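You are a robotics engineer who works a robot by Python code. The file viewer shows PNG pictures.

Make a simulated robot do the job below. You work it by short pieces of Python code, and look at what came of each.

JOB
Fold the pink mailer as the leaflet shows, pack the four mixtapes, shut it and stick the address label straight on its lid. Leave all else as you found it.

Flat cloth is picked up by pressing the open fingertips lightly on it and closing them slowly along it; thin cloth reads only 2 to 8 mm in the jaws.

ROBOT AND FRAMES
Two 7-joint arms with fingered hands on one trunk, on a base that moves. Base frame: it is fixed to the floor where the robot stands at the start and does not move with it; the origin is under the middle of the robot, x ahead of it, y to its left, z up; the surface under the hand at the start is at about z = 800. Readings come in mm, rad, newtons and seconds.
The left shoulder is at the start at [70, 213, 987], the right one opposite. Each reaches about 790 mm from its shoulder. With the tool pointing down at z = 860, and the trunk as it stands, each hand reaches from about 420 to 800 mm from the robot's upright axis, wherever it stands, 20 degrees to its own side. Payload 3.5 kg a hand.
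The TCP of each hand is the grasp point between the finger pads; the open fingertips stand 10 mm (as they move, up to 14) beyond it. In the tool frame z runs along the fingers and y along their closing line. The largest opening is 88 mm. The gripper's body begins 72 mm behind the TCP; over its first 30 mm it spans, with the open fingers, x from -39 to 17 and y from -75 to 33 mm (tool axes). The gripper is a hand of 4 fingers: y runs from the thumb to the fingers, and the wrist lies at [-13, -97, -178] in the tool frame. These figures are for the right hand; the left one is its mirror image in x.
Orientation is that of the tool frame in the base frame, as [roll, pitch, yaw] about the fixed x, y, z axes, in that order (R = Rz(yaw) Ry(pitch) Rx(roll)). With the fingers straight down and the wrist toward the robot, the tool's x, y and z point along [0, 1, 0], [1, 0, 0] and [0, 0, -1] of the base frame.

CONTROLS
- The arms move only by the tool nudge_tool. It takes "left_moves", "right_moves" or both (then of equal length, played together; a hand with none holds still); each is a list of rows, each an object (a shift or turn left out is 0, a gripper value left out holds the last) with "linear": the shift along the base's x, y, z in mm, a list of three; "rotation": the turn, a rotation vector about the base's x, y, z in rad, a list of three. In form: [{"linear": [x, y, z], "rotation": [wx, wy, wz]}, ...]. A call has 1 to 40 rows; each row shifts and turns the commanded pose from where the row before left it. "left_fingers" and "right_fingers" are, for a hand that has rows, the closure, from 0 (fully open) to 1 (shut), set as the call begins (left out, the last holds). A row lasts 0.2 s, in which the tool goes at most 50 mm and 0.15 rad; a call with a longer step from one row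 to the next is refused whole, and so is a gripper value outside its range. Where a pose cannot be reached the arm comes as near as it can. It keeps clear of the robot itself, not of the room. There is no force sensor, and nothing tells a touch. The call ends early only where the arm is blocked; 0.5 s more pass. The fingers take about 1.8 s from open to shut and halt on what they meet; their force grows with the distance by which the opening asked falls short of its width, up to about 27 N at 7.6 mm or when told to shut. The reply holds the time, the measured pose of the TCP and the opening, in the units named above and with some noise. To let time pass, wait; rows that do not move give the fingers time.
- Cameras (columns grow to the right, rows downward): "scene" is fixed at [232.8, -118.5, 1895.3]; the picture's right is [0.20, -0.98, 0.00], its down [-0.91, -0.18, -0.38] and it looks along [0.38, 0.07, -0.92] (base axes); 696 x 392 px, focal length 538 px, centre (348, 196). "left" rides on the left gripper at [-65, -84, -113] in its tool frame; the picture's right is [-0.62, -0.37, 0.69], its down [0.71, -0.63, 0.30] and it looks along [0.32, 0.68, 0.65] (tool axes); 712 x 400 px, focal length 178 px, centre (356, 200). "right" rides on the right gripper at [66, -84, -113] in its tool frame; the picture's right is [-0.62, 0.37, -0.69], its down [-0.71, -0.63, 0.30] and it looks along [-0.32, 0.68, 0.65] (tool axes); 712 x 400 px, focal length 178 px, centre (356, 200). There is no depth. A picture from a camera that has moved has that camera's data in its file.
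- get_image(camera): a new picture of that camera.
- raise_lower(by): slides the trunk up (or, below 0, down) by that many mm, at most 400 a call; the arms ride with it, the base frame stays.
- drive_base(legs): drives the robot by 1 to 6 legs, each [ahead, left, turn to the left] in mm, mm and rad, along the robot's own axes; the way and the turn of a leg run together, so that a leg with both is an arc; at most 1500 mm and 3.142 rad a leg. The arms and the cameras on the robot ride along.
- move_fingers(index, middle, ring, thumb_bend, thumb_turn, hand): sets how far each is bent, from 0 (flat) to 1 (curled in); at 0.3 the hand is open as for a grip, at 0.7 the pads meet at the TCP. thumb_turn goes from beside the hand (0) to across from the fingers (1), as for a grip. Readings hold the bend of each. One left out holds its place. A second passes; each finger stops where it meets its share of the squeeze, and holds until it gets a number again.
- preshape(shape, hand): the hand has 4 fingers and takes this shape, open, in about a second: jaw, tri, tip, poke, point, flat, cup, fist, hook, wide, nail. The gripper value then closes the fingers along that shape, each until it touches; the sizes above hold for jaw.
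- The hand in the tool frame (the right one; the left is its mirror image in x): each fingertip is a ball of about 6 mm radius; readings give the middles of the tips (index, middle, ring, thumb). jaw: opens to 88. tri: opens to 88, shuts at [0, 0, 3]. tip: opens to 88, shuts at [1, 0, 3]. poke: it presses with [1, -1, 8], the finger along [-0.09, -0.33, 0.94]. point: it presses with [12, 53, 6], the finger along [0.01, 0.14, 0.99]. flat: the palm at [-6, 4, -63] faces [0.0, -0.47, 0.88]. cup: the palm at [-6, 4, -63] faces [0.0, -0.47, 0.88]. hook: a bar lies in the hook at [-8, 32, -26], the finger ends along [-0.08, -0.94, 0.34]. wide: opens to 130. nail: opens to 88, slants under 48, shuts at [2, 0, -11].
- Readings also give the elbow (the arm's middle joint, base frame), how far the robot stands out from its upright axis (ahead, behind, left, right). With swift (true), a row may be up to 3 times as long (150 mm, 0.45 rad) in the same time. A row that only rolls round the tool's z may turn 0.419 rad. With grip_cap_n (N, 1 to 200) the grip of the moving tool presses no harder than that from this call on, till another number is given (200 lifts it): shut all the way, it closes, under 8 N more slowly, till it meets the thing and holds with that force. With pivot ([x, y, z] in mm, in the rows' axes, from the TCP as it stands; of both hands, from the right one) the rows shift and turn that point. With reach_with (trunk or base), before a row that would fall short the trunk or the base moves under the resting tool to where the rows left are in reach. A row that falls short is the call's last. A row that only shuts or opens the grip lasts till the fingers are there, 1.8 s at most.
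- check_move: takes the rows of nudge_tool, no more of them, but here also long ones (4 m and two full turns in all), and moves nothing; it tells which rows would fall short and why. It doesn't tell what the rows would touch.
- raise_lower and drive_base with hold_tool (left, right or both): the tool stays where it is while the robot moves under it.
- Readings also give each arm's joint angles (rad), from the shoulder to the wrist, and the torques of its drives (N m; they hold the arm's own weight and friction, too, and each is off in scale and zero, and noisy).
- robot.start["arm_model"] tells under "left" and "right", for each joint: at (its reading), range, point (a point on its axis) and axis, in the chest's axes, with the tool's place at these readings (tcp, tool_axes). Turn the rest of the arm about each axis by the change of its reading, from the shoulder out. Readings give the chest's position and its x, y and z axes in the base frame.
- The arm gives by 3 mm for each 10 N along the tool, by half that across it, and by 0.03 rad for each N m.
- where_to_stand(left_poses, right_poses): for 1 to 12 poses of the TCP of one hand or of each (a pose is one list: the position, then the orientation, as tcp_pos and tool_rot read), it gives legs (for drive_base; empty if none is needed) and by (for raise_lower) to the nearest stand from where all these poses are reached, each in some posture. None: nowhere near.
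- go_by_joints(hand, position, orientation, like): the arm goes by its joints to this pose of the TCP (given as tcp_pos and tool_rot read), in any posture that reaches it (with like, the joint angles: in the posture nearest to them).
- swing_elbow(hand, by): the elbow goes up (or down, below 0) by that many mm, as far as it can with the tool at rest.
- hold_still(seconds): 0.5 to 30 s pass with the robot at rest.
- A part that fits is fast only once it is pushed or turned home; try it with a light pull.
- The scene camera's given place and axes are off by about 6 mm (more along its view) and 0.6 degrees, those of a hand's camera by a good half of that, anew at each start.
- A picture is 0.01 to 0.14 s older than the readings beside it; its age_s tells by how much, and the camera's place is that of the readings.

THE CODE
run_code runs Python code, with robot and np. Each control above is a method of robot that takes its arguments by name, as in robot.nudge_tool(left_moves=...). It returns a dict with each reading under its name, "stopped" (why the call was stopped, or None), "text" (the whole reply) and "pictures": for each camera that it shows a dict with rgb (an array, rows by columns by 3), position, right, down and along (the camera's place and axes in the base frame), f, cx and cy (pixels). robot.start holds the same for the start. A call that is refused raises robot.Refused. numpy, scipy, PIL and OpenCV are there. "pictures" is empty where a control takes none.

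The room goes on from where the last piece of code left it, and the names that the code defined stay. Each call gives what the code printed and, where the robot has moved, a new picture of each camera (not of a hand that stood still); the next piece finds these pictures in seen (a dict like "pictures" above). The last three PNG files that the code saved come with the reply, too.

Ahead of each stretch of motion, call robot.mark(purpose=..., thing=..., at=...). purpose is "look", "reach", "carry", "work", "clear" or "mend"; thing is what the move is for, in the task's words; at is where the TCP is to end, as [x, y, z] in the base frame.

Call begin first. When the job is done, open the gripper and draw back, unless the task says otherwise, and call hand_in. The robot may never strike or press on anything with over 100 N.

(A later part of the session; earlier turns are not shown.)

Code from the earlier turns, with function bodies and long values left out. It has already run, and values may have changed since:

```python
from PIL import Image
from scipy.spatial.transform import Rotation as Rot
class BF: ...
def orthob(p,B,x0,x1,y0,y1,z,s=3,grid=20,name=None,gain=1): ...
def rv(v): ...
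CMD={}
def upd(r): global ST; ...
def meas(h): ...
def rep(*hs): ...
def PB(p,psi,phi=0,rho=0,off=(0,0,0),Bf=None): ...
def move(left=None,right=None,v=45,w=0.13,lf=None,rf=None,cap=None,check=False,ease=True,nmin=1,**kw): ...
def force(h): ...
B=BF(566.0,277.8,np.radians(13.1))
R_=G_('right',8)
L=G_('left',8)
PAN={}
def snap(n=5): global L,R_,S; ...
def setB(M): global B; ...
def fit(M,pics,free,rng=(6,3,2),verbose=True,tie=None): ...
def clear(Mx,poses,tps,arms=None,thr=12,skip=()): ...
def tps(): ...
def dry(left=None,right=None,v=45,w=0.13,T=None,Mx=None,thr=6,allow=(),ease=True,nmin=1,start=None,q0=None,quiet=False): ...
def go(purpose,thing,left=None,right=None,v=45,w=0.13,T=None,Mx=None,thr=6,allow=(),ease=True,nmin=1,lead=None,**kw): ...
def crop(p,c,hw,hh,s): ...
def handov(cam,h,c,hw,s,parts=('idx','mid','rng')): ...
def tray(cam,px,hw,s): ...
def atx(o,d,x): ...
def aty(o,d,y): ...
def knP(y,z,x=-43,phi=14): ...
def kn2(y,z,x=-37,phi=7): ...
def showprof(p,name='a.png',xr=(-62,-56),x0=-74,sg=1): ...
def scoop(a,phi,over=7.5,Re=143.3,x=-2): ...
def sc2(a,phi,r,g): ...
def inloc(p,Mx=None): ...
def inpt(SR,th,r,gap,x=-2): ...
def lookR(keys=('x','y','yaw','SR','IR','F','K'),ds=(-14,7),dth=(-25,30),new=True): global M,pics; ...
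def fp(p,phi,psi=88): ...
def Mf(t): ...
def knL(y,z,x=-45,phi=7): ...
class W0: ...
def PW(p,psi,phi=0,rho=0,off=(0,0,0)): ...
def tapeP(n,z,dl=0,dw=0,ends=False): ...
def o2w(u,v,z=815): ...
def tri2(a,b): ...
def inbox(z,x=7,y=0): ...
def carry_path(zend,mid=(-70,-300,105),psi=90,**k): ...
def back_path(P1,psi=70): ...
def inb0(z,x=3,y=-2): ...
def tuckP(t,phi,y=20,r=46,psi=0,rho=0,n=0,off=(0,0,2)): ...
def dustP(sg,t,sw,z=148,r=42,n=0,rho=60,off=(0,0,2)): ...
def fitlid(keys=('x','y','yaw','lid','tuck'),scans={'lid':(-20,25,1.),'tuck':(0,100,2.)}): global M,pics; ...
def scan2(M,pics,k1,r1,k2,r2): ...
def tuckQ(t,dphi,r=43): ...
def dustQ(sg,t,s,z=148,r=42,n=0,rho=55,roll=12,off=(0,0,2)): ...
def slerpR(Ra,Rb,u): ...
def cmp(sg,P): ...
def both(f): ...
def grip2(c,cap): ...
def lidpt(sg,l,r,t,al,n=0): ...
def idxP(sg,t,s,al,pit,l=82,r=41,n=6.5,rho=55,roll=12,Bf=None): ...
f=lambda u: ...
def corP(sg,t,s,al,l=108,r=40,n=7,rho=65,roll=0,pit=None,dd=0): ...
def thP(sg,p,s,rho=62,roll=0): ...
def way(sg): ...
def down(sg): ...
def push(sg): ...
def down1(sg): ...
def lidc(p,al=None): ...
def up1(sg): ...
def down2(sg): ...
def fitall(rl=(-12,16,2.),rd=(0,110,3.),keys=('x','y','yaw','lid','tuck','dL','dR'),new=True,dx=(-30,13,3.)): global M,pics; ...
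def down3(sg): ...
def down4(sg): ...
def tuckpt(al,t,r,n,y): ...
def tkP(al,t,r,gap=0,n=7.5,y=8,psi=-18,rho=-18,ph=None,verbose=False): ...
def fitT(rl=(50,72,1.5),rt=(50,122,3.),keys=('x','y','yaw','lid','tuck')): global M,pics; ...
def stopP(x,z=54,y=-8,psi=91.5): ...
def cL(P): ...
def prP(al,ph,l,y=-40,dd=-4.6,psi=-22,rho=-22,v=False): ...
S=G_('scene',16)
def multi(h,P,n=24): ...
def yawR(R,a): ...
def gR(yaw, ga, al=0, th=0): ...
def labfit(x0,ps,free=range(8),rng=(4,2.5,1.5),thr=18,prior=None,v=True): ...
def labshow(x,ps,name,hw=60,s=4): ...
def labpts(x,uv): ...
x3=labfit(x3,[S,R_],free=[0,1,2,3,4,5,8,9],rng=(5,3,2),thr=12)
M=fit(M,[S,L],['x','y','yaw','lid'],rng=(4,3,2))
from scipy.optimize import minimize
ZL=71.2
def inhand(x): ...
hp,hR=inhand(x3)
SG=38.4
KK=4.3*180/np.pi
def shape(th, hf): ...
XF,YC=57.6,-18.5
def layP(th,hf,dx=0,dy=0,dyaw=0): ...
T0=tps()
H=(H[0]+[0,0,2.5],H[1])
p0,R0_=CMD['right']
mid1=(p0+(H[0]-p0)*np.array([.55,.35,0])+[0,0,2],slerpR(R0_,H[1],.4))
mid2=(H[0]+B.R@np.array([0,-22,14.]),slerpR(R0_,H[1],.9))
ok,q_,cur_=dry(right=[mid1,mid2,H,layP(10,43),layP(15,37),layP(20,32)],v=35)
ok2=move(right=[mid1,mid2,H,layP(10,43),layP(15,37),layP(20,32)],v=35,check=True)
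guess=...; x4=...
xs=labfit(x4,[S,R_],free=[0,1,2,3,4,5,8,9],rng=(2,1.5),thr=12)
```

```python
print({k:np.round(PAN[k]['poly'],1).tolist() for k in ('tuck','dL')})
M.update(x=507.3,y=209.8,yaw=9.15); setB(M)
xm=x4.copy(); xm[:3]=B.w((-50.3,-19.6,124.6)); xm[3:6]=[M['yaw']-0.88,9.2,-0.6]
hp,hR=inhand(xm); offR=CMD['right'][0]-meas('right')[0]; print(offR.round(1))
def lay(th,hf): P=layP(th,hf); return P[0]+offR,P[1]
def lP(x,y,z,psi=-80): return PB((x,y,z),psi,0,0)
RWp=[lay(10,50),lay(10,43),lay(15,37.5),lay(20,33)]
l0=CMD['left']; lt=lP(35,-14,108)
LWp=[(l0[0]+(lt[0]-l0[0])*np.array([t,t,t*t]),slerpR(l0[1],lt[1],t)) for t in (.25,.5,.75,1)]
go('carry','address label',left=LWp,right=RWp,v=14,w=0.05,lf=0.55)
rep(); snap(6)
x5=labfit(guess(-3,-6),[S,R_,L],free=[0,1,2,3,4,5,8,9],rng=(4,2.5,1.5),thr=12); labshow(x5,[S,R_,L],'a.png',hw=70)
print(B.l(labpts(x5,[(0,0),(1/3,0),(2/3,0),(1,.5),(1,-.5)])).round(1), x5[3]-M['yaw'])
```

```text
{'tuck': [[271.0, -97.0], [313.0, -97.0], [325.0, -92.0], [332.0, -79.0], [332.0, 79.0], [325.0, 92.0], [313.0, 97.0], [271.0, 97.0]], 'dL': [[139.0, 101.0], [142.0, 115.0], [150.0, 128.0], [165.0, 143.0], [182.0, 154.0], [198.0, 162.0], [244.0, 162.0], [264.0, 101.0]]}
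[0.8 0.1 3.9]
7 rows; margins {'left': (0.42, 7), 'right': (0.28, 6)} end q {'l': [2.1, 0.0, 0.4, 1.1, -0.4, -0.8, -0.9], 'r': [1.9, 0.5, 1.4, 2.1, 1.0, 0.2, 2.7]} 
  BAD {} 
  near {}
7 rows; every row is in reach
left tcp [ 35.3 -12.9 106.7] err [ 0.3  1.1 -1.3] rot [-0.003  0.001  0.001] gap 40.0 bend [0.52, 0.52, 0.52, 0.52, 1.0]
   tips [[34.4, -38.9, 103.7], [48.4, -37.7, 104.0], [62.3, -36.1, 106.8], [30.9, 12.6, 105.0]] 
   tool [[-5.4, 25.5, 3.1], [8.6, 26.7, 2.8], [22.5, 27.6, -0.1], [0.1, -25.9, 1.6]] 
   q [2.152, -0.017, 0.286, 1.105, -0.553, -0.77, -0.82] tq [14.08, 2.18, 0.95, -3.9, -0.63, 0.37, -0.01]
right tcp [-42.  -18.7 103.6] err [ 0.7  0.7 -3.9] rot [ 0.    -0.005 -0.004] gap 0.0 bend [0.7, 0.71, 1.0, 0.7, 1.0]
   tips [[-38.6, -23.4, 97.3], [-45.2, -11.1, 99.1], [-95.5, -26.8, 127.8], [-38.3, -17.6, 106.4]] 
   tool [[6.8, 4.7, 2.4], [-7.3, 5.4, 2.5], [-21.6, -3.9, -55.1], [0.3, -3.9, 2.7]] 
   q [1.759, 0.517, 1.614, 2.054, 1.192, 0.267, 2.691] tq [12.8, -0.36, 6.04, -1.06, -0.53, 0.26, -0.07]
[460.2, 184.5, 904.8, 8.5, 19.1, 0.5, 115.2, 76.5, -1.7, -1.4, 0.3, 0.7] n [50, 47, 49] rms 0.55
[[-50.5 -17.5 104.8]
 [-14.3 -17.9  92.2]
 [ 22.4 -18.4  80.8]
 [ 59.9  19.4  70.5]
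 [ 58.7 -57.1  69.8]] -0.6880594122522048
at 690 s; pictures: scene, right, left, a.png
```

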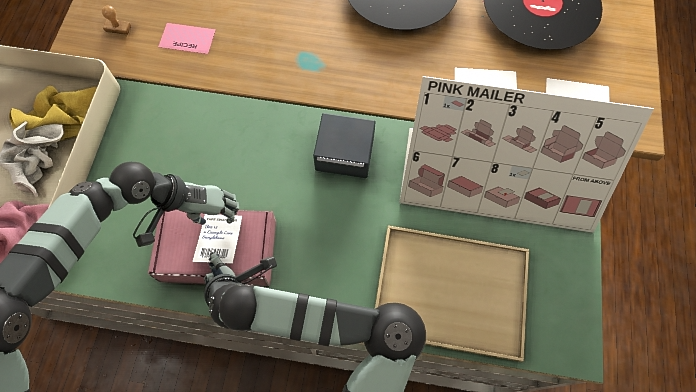

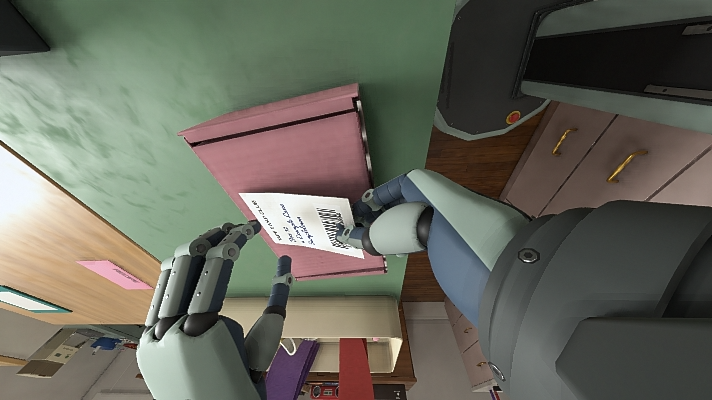

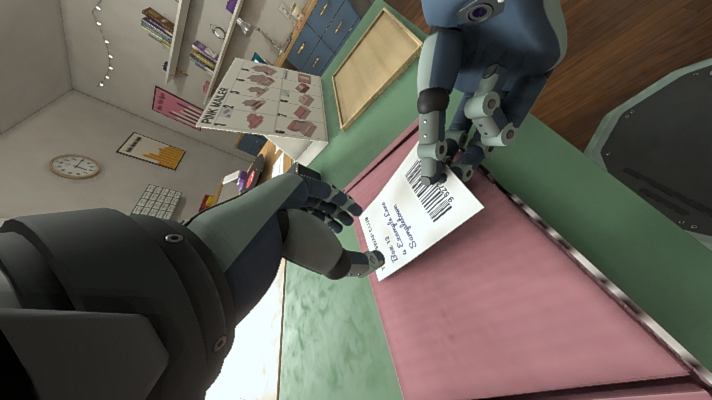

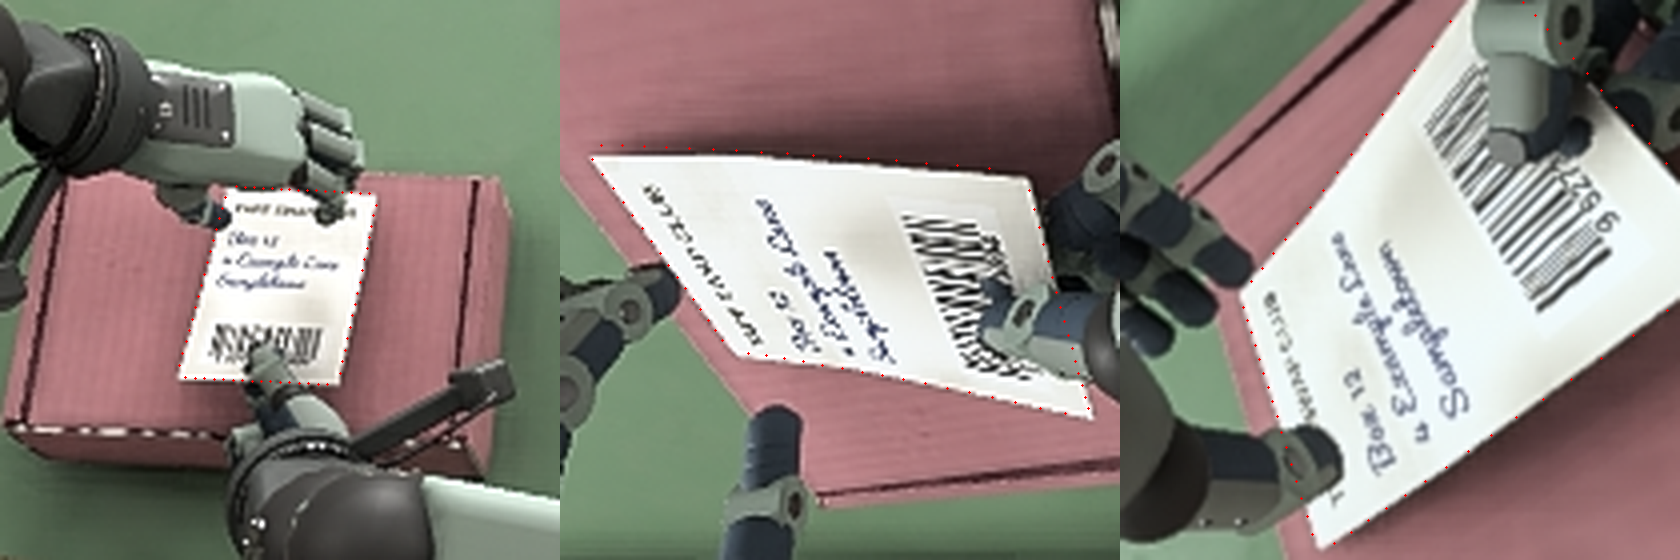

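```python
x5=labfit(guess(0,-10),[S,R_],free=[0,1,2,3,4,5,8,9],rng=(5,3,2,1.5),thr=12); labshow(x5,[S,R_,L],'a.png',hw=70)
print(B.l(labpts(x5,[(0,0),(1/3,0),(2/3,0),(1,.5),(1,-.5)])).round(1))
def percam(x,free=[0,1,3]):
    for nm,p in (('S',S),('R',R_),('L',L)):
        Mi=fit(M,[p],['x','y','yaw'],rng=(3,2),verbose=False); Bi=BF(Mi['x'],Mi['y'],np.radians(Mi['yaw']))
        xi=labfit(x,[p],free=free,rng=(3,2,1.5),thr=12,v=False)
        print(nm,[round(Mi[k],1) for k in ('x','y','yaw')],'label yaw rel',round(xi[3]-Mi['yaw'],2),Bi.l(labpts(xi,[(0,0),(1,0)])).round(1).tolist())
percam(x5)
Image.fromarray(np.hstack([orthob(p,B,0,80,-80,40,71.5,s=5,grid=20) for p in (S,R_,L)])).save('b.png')
```

```text
[459.0, 183.8, 907.1, 8.4, 19.8, -0.9, 115.2, 76.5, -2.9, 0.0, 0.3, 0.7] n [51, 51] rms 0.37
[[-51.8 -18.  107.1]
 [-15.7 -18.5  94. ]
 [ 21.1 -18.9  82.8]
 [ 58.1  18.8  71.1]
 [ 57.5 -57.6  72.2]]
S [507.8, 210.7, 9.5] label yaw rel -0.88 [[-52.5, -18.9, 107.1], [57.1, -20.5, 71.6]]
R [508.4, 209.3, 8.7] label yaw rel -0.43 [[-52.7, -17.6, 107.1], [56.9, -18.3, 71.6]]
L [507.0, 209.0, 8.9] label yaw rel -0.34 [[-51.2, -17.1, 107.1], [58.4, -17.6, 71.6]]
at 690 s; pictures: a.png, b.png
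```

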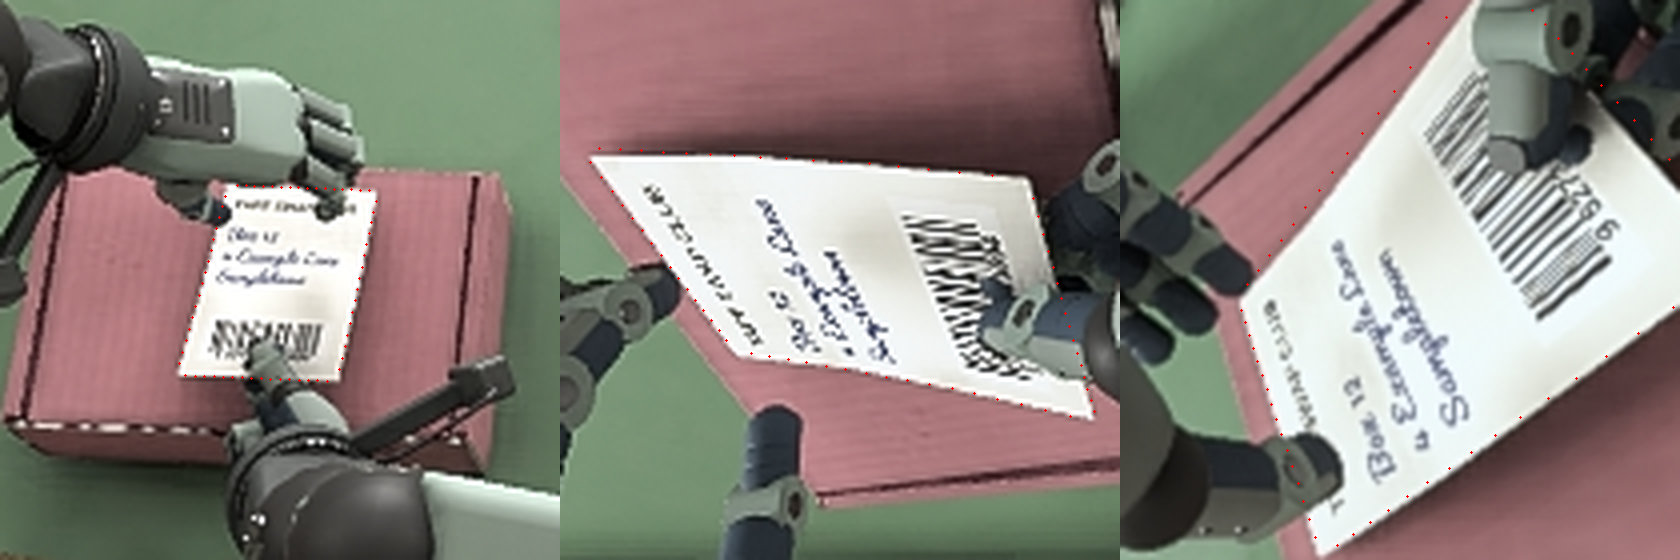

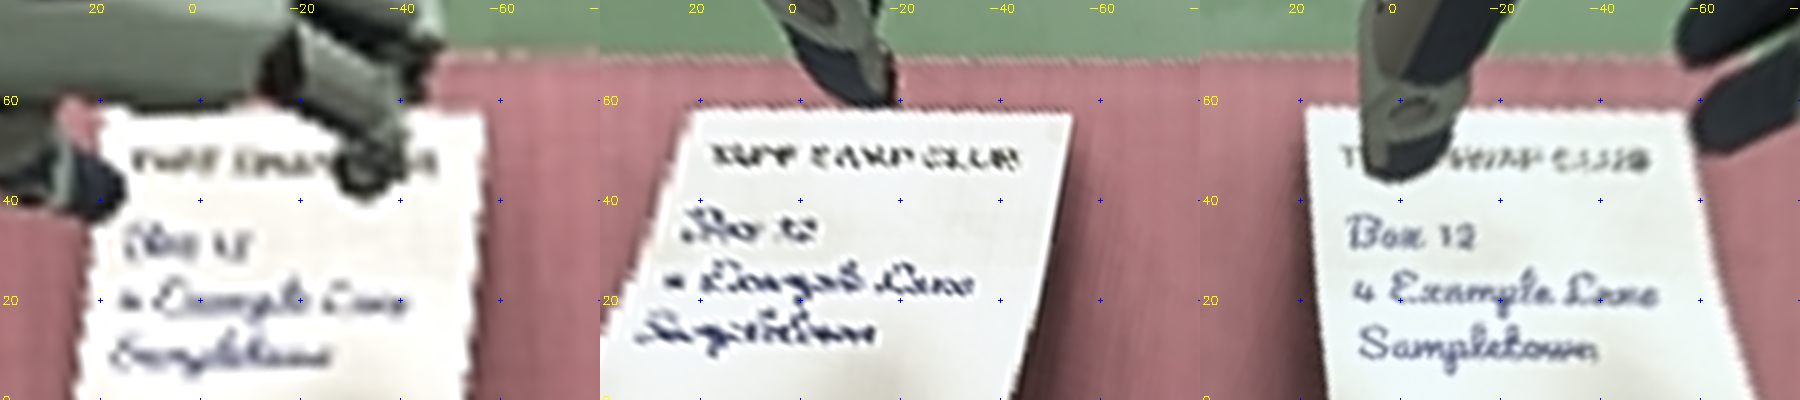

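```python
pr,Rr=CMD['right']; Rr2=rv([0,0,np.radians(0.35)])@Rr
go('work','address label',left=[lP(35,-19,92),lP(35,-19.5,83),lP(35,-19.5,78)],right=[(pr,Rr),(pr+B.R@np.array([1.2,-.3,0]),Rr2),(pr+B.R@np.array([2.2,-.5,0]),Rr2)],v=[12,6,4],lead='left')
rep(); print(force('left')[0]); snap(6)
x6=labfit(guess(13,-33),[S,R_],free=[0,1,2,3,4,5,8,9],rng=(5,3,2,1.5),thr=12); labshow(x6,[S,R_,L],'a.png',hw=70)
print(B.l(labpts(x6,[(0,0),(1/3,0),(2/3,0),(1,.5),(1,-.5)])).round(1))
Image.fromarray(np.hstack([orthob(p,B,0,80,-80,40,71.5,s=5,grid=20) for p in (S,R_,L)])).save('b.png')
```

```text
5 rows; margins {'left': (0.38, 2), 'right': (0.3, 2)} end q {'l': [2.1, -0.0, 0.3, 1.1, -0.4, -0.7, -0.9], 'r': [1.9, 0.5, 1.4, 2.0, 1.0, 0.2, 2.7]} 
  BAD {} 
  near {'l.idx/lid': (-3, 5), 'l.mid/lid': (-3, 5), 'l.thumb/lid': (-2, 5), 'l.rng/lid': (0, 5), 'l.rng/K': (3, 5)}
5 rows; every row is in reach
left tcp [ 34.5 -19.9  81.2] err [-0.5 -0.4  3.2] rot [-0.007 -0.006  0.003] gap 39.5 bend [0.52, 0.53, 0.52, 0.51, 1.0]
   tips [[34.1, -45.8, 78.3], [46.7, -43.1, 78.6], [61.5, -43.1, 81.6], [30.5, 6.1, 79.4]] 
   tool [[-4.9, 25.4, 3.1], [7.9, 24.9, 2.8], [22.5, 27.6, -0.1], [0.7, -26.3, 1.6]] 
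   q [2.107, -0.04, 0.271, 1.108, -0.548, -0.712, -0.843] tq [11.48, -0.55, 0.37, -2.39, -0.07, -0.01, 0.01]
right tcp [-43.1 -21.1 104.3] err [-2.6 -1.3 -3.2] rot [-0.    -0.005 -0.002] gap 0.0 bend [0.7, 0.71, 1.0, 0.7, 1.0]
   tips [[-39.6, -25.8, 98.0], [-46.4, -13.5, 99.8], [-96.6, -29.7, 128.5], [-39.4, -20.0, 107.1]] 
   tool [[6.8, 4.7, 2.4], [-7.3, 5.4, 2.5], [-21.6, -3.9, -55.1], [0.3, -3.9, 2.7]] 
   q [1.756, 0.527, 1.614, 2.054, 1.185, 0.26, 2.67] tq [12.53, 0.82, 5.66, -1.01, -0.35, 0.39, -0.05]
[-0.1  1.6  8.6]
[458.4, 183.3, 905.3, 8.9, 18.2, -0.8, 115.2, 76.5, 18.5, -35.1, 0.3, 0.7] n [33, 37] rms 0.35
[[-52.5 -18.4 105.3]
 [-16.1 -18.5  93.3]
 [ 14.7 -18.8  70.3]
 [ 53.1  19.5  68.7]
 [ 53.1 -57.   69.7]]
at 691 s; pictures: scene, left, a.png, b.png
```

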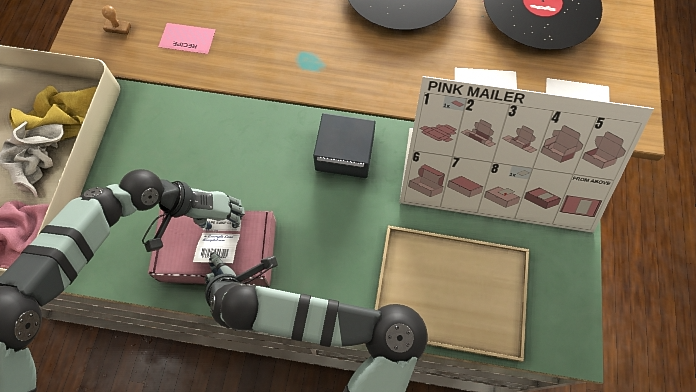

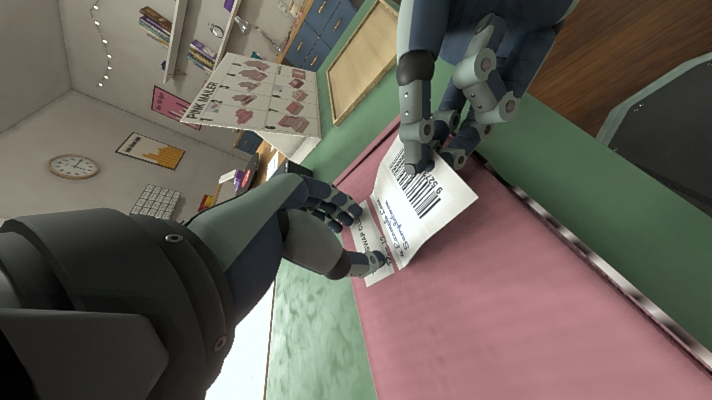

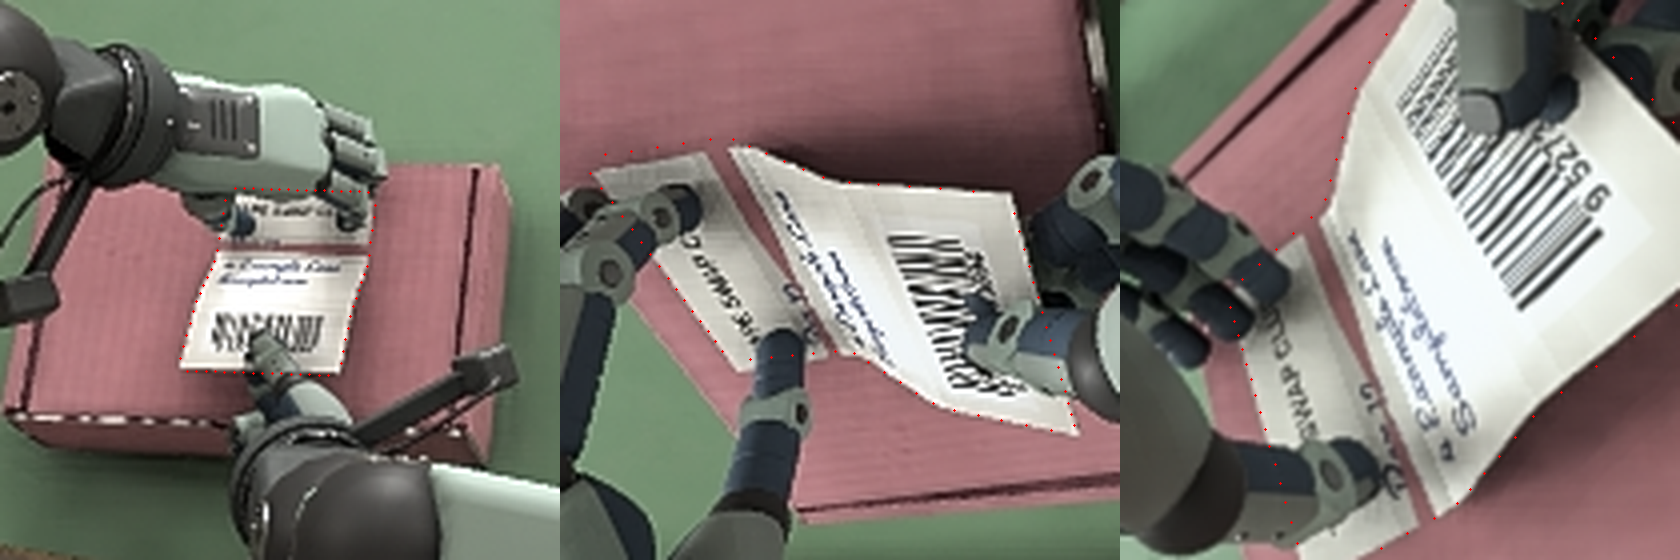

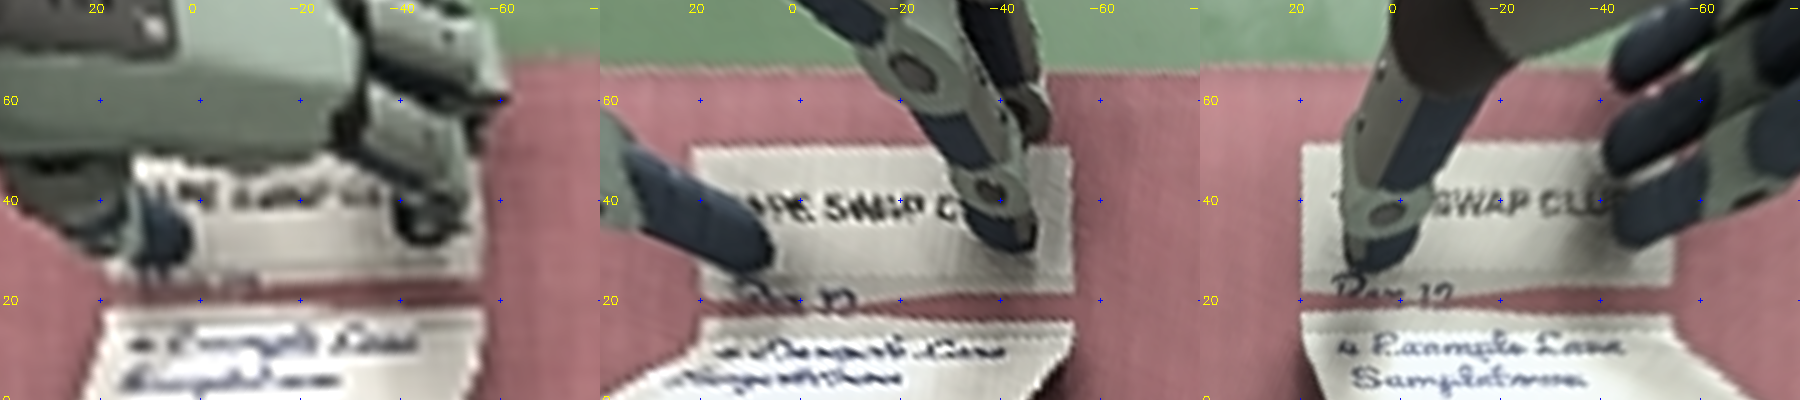

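```python
go('clear','address label',left=[lP(35,-19.5,86),lP(33,-19,99)],v=[8,14])
rep(); snap(6)
Image.fromarray(np.hstack([crop(p,B.w((5,-18,80)),70,70,4) for p in (S,R_,L)])).save('a.png')
Image.fromarray(np.hstack([orthob(p,B,0,80,-80,40,71.5,s=5,grid=20) for p in (S,R_,L)])).save('b.png')
for p in (S,R_,L): fit(M,[p],['x','y','yaw'],rng=(3,2))
```

```text
3 rows; margins {'left': (0.37, 1)} end q {'l': [2.1, -0.0, 0.3, 1.1, -0.5, -0.8, -0.9]} 
  BAD {} 
  near {'l.idx/lid': (1, 1), 'l.mid/lid': (1, 1), 'l.thumb/lid': (2, 1)}
3 rows; every row is in reach
left tcp [ 33.1 -18.4 100.5] err [0.1 0.6 1.5] rot [-0.003  0.001  0.003] gap 40.3 bend [0.52, 0.52, 0.52, 0.51, 1.0]
   tips [[33.4, -45.2, 97.0], [46.3, -42.7, 96.8], [60.1, -41.6, 100.6], [29.1, 7.6, 98.8]] 
   tool [[-4.4, 26.4, 3.6], [8.7, 26.2, 3.8], [22.5, 27.6, -0.1], [0.7, -26.3, 1.6]] 
   q [2.145, -0.031, 0.281, 1.117, -0.552, -0.744, -0.822] tq [13.83, 2.08, 1.25, -3.94, -0.58, 0.33, 0.08]
right tcp [-42.8 -21.6 104.3] err [-2.3 -1.8 -3.2] rot [-0.    -0.005 -0.002] gap 0.0 bend [0.7, 0.71, 1.0, 0.7, 1.0]
   tips [[-38.9, -26.4, 98.2], [-46.0, -14.0, 99.8], [-96.2, -30.1, 128.5], [-39.3, -19.1, 107.5]] 
   tool [[7.1, 4.3, 2.6], [-7.3, 5.4, 2.5], [-21.6, -3.9, -55.1], [-1.1, -4.2, 3.1]] 
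   q [1.758, 0.527, 1.616, 2.056, 1.185, 0.26, 2.672] tq [12.47, 0.08, 5.81, -1.65, -0.39, 0.27, -0.09]
fit {'x': '507.6±0.2', 'y': '210.3±0.2', 'yaw': '9.5±0.1'} n [258] med 0.33
fit {'x': '506.5±0.1', 'y': '208.9±0.1', 'yaw': '9.0±0.1'} n [302] med 0.36
fit {'x': '508.1±0.1', 'y': '207.6±0.2', 'yaw': '8.7±0.1'} n [179] med 0.42
at 692 s; pictures: scene, left, a.png, b.png
```

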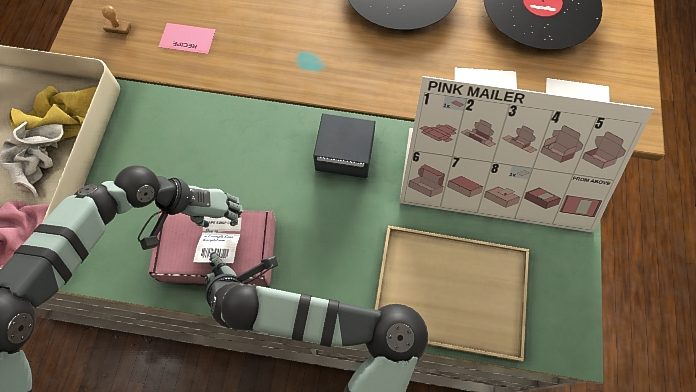

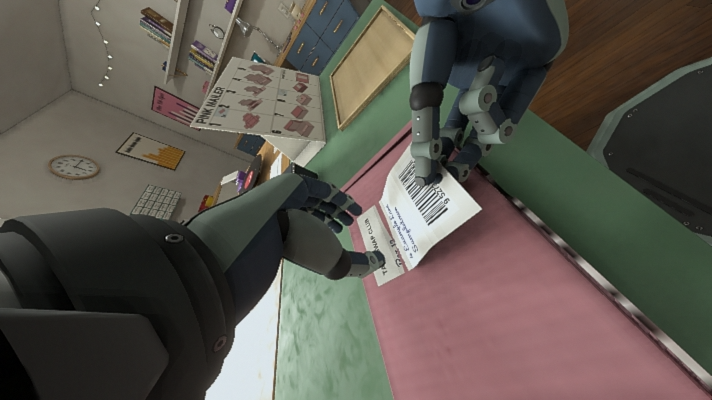

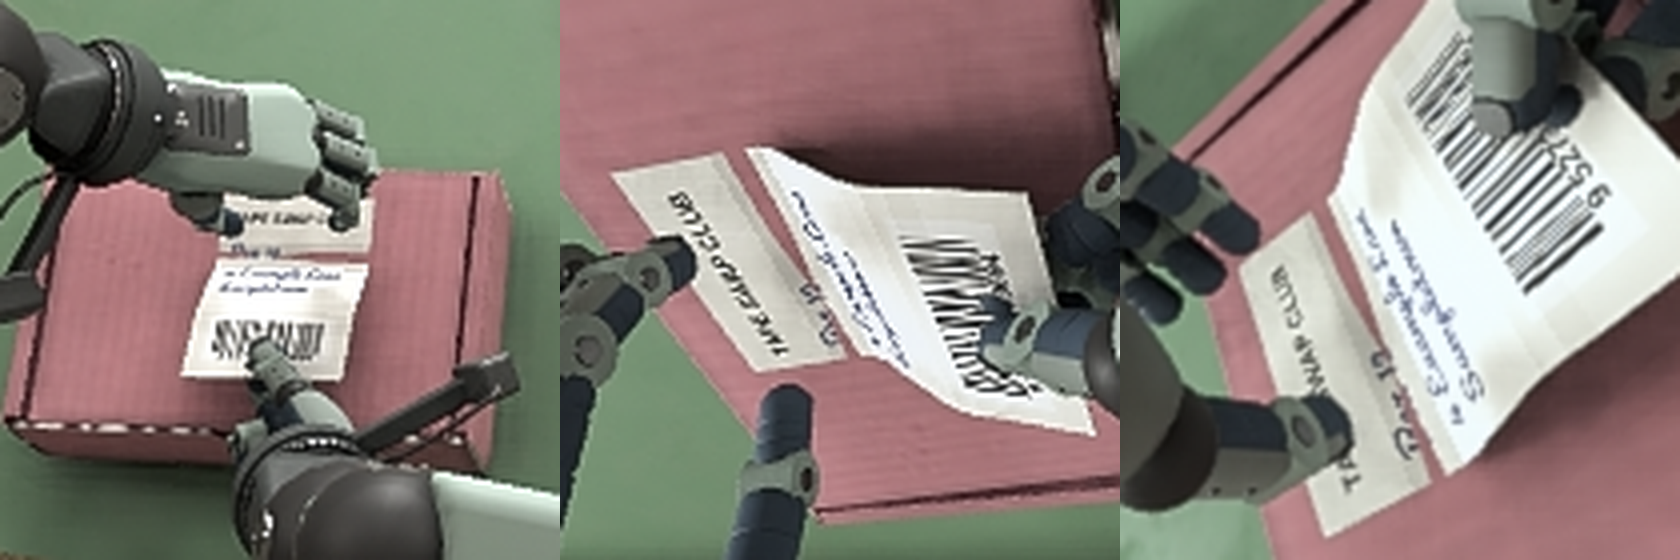

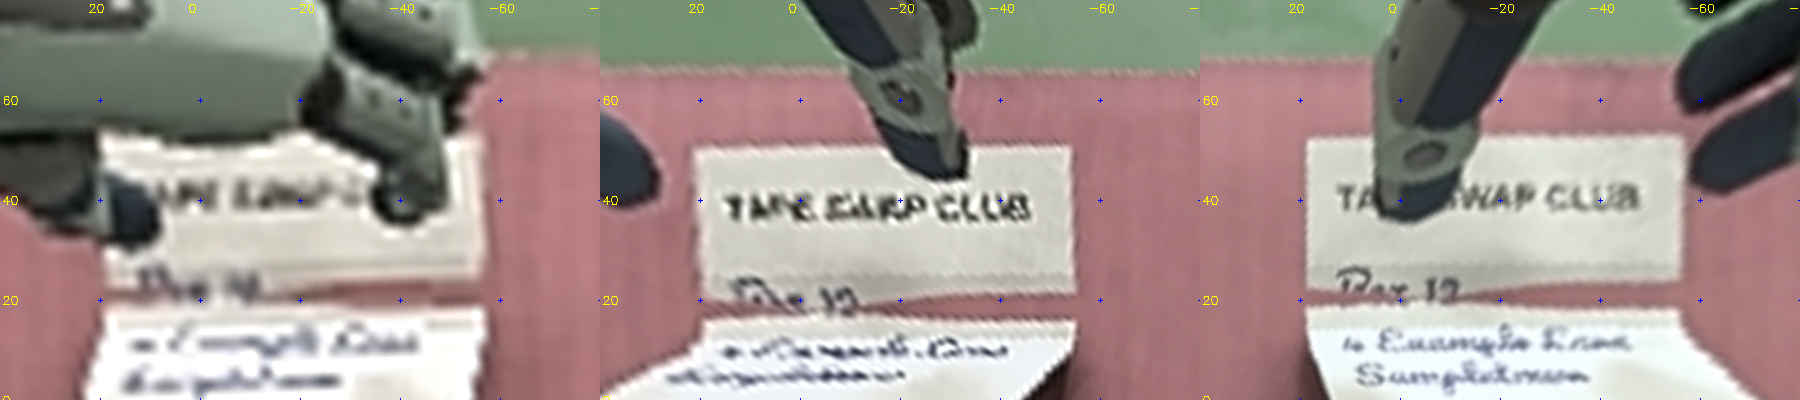

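```python
pr,Rr=CMD['right']; d=Rr[:,2].copy(); d[2]=0; d/=np.linalg.norm(d)
r1=(pr-d*22+[0,0,0],Rr); r2=(pr-d*50+[0,0,2],Rr)
Rrest=gR(1.5,30,4); r3=(pr-d*50+B.R@np.array([2,-50,28.]),slerpR(Rr,Rrest,.35)); r4=(np.array([520,10,975.]),Rrest)
Tt=tps(); Tt['right']=Tt['right'].copy(); Tt['right'][3]=[0,-28,2]
ok,_,_=dry(right=[r1,r2,r3,r4],v=[12,18,32,40],T=Tt); ok2=move(right=[r1,r2,r3,r4],v=[12,18,32,40],check=True)
if ok and ok2:
    robot.mark(purpose='clear',thing='address label',at=r4[0].round(1).tolist())
    upd(robot.move_fingers(thumb_bend=0.5,hand='right')); rep()
    go('clear','address label',right=[r1,r2,r3,r4],v=[12,18,32,40])
    rep(); snap(6)
    Image.fromarray(np.hstack([crop(p,B.w((-5,-18,75)),80,80,4) for p in (S,R_,L)])).save('a.png')
    Image.fromarray(np.hstack([orthob(p,B,-85,80,-80,40,71.5,s=4,grid=20) for p in (S,R_,L)])).save('b.png')
```

```text
10 rows; margins {'right': (0.12, 7)} end q {'r': [2.1, 1.1, 1.3, 2.3, 1.0, 0.3, 2.4]} 
  BAD {} 
  near {}
10 rows; every row is in reach
left tcp [ 33.3 -18.5 100. ] err [0.3 0.5 1. ] rot [-0.003  0.002  0.003] gap 40.3 bend [0.52, 0.52, 0.52, 0.51, 1.0]
   tips [[33.6, -45.3, 96.5], [46.5, -42.8, 96.2], [60.3, -41.7, 100.1], [29.3, 7.5, 98.3]] 
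   tool [[-4.4, 26.4, 3.6], [8.7, 26.2, 3.8], [22.5, 27.6, -0.1], [0.7, -26.3, 1.6]] 
   q [2.143, -0.031, 0.279, 1.117, -0.552, -0.744, -0.822] tq [14.33, 1.38, 1.09, -3.81, -0.55, 0.44, 0.03]
right tcp [-42.8 -20.  103.6] err [-2.3 -0.2 -3.9] rot [-0.    -0.005 -0.002] gap 18.0 bend [0.7, 0.71, 1.0, 0.69, 1.0]
   tips [[-37.8, -24.5, 96.4], [-46.1, -12.5, 99.1], [-96.3, -28.6, 127.8], [-31.8, -16.0, 127.1]] 
   tool [[7.5, 5.0, 4.1], [-7.3, 5.4, 2.5], [-21.6, -3.9, -55.1], [-2.5, -25.9, 3.8]] 
   q [1.758, 0.525, 1.616, 2.054, 1.187, 0.26, 2.674] tq [12.89, -0.21, 6.06, -1.04, -0.73, 0.26, -0.1]
10 rows; margins {'right': (0.11, 7)} end q {'r': [2.1, 1.1, 1.3, 2.3, 1.0, 0.3, 2.4]} 
  BAD {} 
  near {}
10 rows; every row is in reach
left tcp [ 32.5 -18.4  98.7] err [-0.5  0.6 -0.3] rot [-0.003  0.001  0.003] gap 40.3 bend [0.52, 0.52, 0.52, 0.51, 1.0]
   tips [[32.8, -45.2, 95.2], [45.7, -42.7, 95.0], [59.5, -41.6, 98.8], [28.5, 7.6, 97.0]] 
   tool [[-4.4, 26.4, 3.6], [8.7, 26.2, 3.8], [22.5, 27.6, -0.1], [0.7, -26.3, 1.6]] 
   q [2.145, -0.031, 0.279, 1.117, -0.552, -0.744, -0.822] tq [13.84, 1.31, 1.19, -3.93, -0.53, 0.37, 0.06]
right tcp [ -20.5 -198.9  172.8] err [-1.3  0.4 -2.2] rot [ 0.002 -0.001 -0.002] gap 18.1 bend [0.7, 0.7, 1.0, 0.68, 1.0]
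   tips [[-16.3, -203.8, 168.5], [-21.3, -191.3, 167.2], [-79.3, -199.6, 180.5], [-16.1, -194.0, 199.5]] 
   tool [[6.2, 4.1, 2.3], [-7.3, 5.4, 2.5], [-21.6, -3.9, -55.1], [-2.9, -27.0, 4.1]] 
   q [1.876, 1.094, 1.623, 2.281, 1.143, 0.318, 2.372] tq [10.18, -2.25, 5.43, -1.47, -0.6, 0.42, -0.04]
at 696 s; pictures: scene, right, a.png, b.png
```

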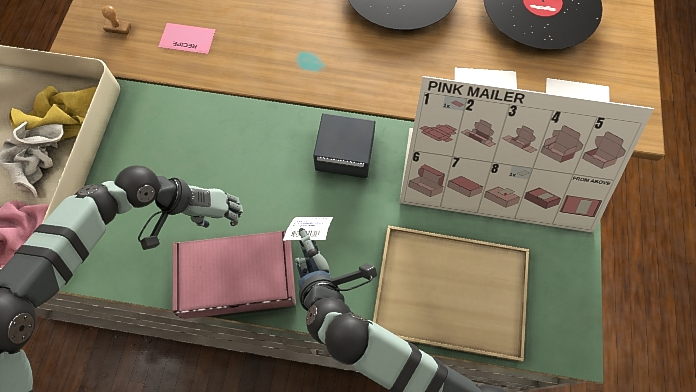

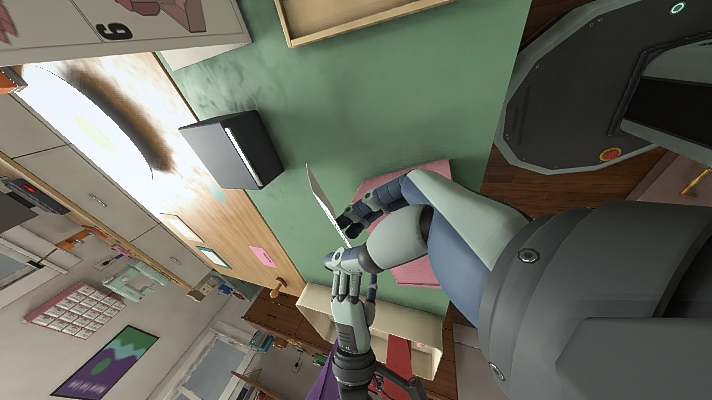

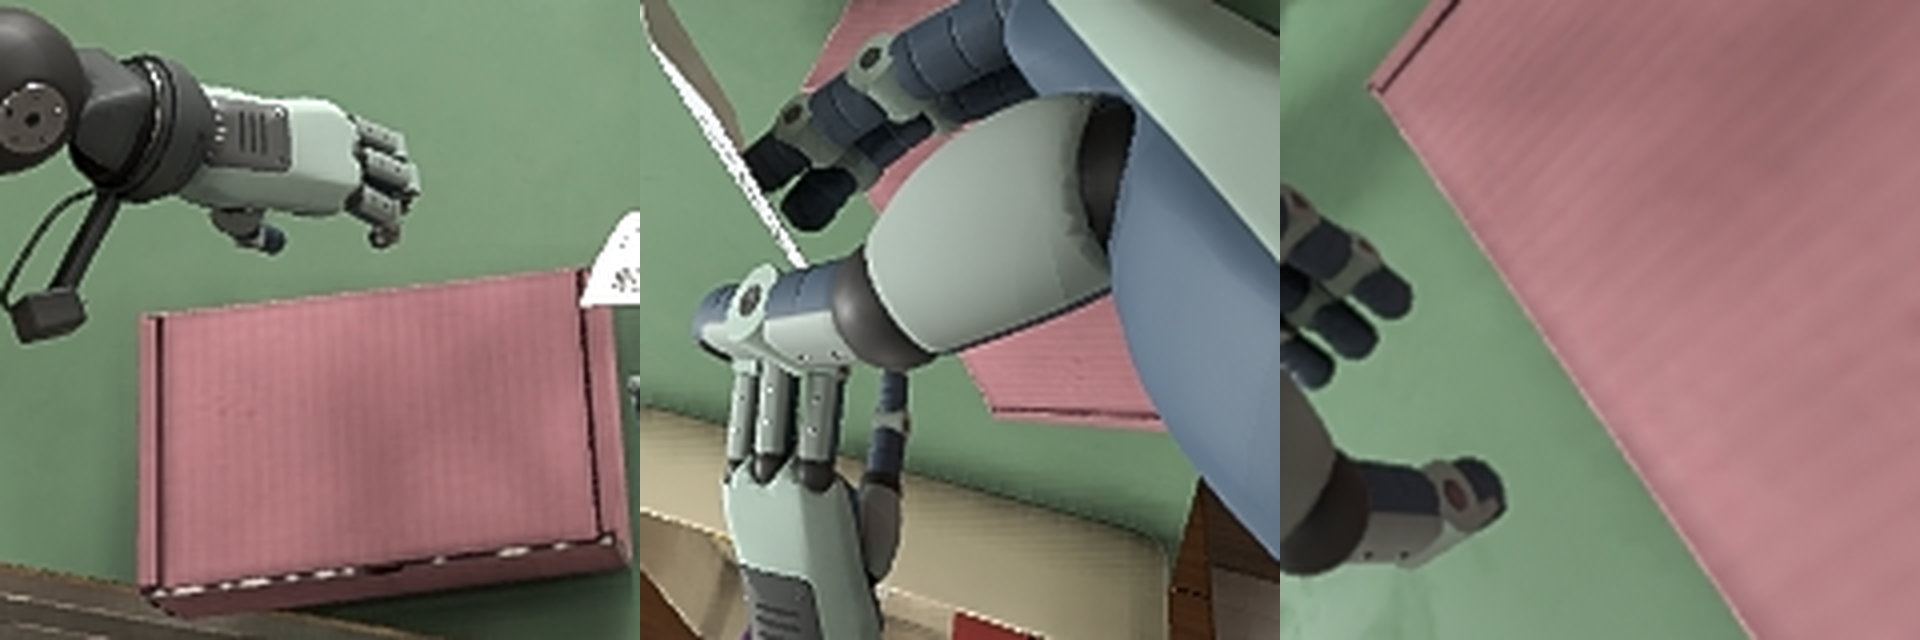

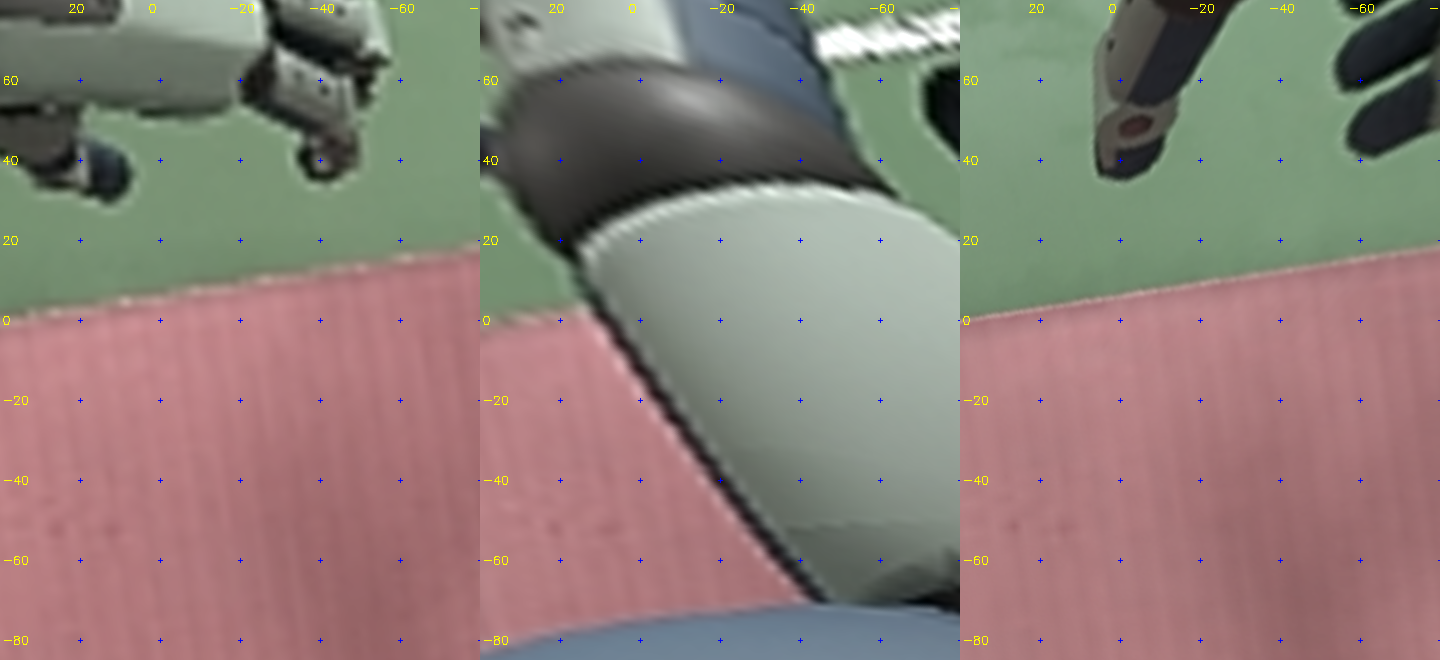

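```python
snap(8)
Image.fromarray(S['rgb']).crop((150,180,400,350)).resize((1500,1020),Image.LANCZOS).save('a.png')
Image.fromarray(R_['rgb']).crop((260,130,480,310)).resize((1320,1080),Image.LANCZOS).save('b.png')
Image.fromarray(L['rgb']).resize((1424,800),Image.BICUBIC).save('c.png')
rep()
```

```text
left tcp [ 32.5 -18.4  98.7] err [-0.5  0.6 -0.3] rot [-0.003  0.001  0.003] gap 40.3 bend [0.52, 0.52, 0.52, 0.51, 1.0]
   tips [[32.8, -45.2, 95.2], [45.7, -42.7, 95.0], [59.5, -41.6, 98.8], [28.5, 7.6, 97.0]] 
   tool [[-4.4, 26.4, 3.6], [8.7, 26.2, 3.8], [22.5, 27.6, -0.1], [0.7, -26.3, 1.6]] 
   q [2.145, -0.031, 0.279, 1.117, -0.552, -0.744, -0.822] tq [13.84, 1.31, 1.19, -3.93, -0.53, 0.37, 0.06]
right tcp [ -20.5 -198.9  172.8] err [-1.3  0.4 -2.2] rot [ 0.002 -0.001 -0.002] gap 18.1 bend [0.7, 0.7, 1.0, 0.68, 1.0]
   tips [[-16.3, -203.8, 168.5], [-21.3, -191.3, 167.2], [-79.3, -199.6, 180.5], [-16.1, -194.0, 199.5]] 
   tool [[6.2, 4.1, 2.3], [-7.3, 5.4, 2.5], [-21.6, -3.9, -55.1], [-2.9, -27.0, 4.1]] 
   q [1.876, 1.094, 1.623, 2.281, 1.143, 0.318, 2.372] tq [10.18, -2.25, 5.43, -1.47, -0.6, 0.42, -0.04]
at 696 s; pictures: a.png, b.png, c.png
```

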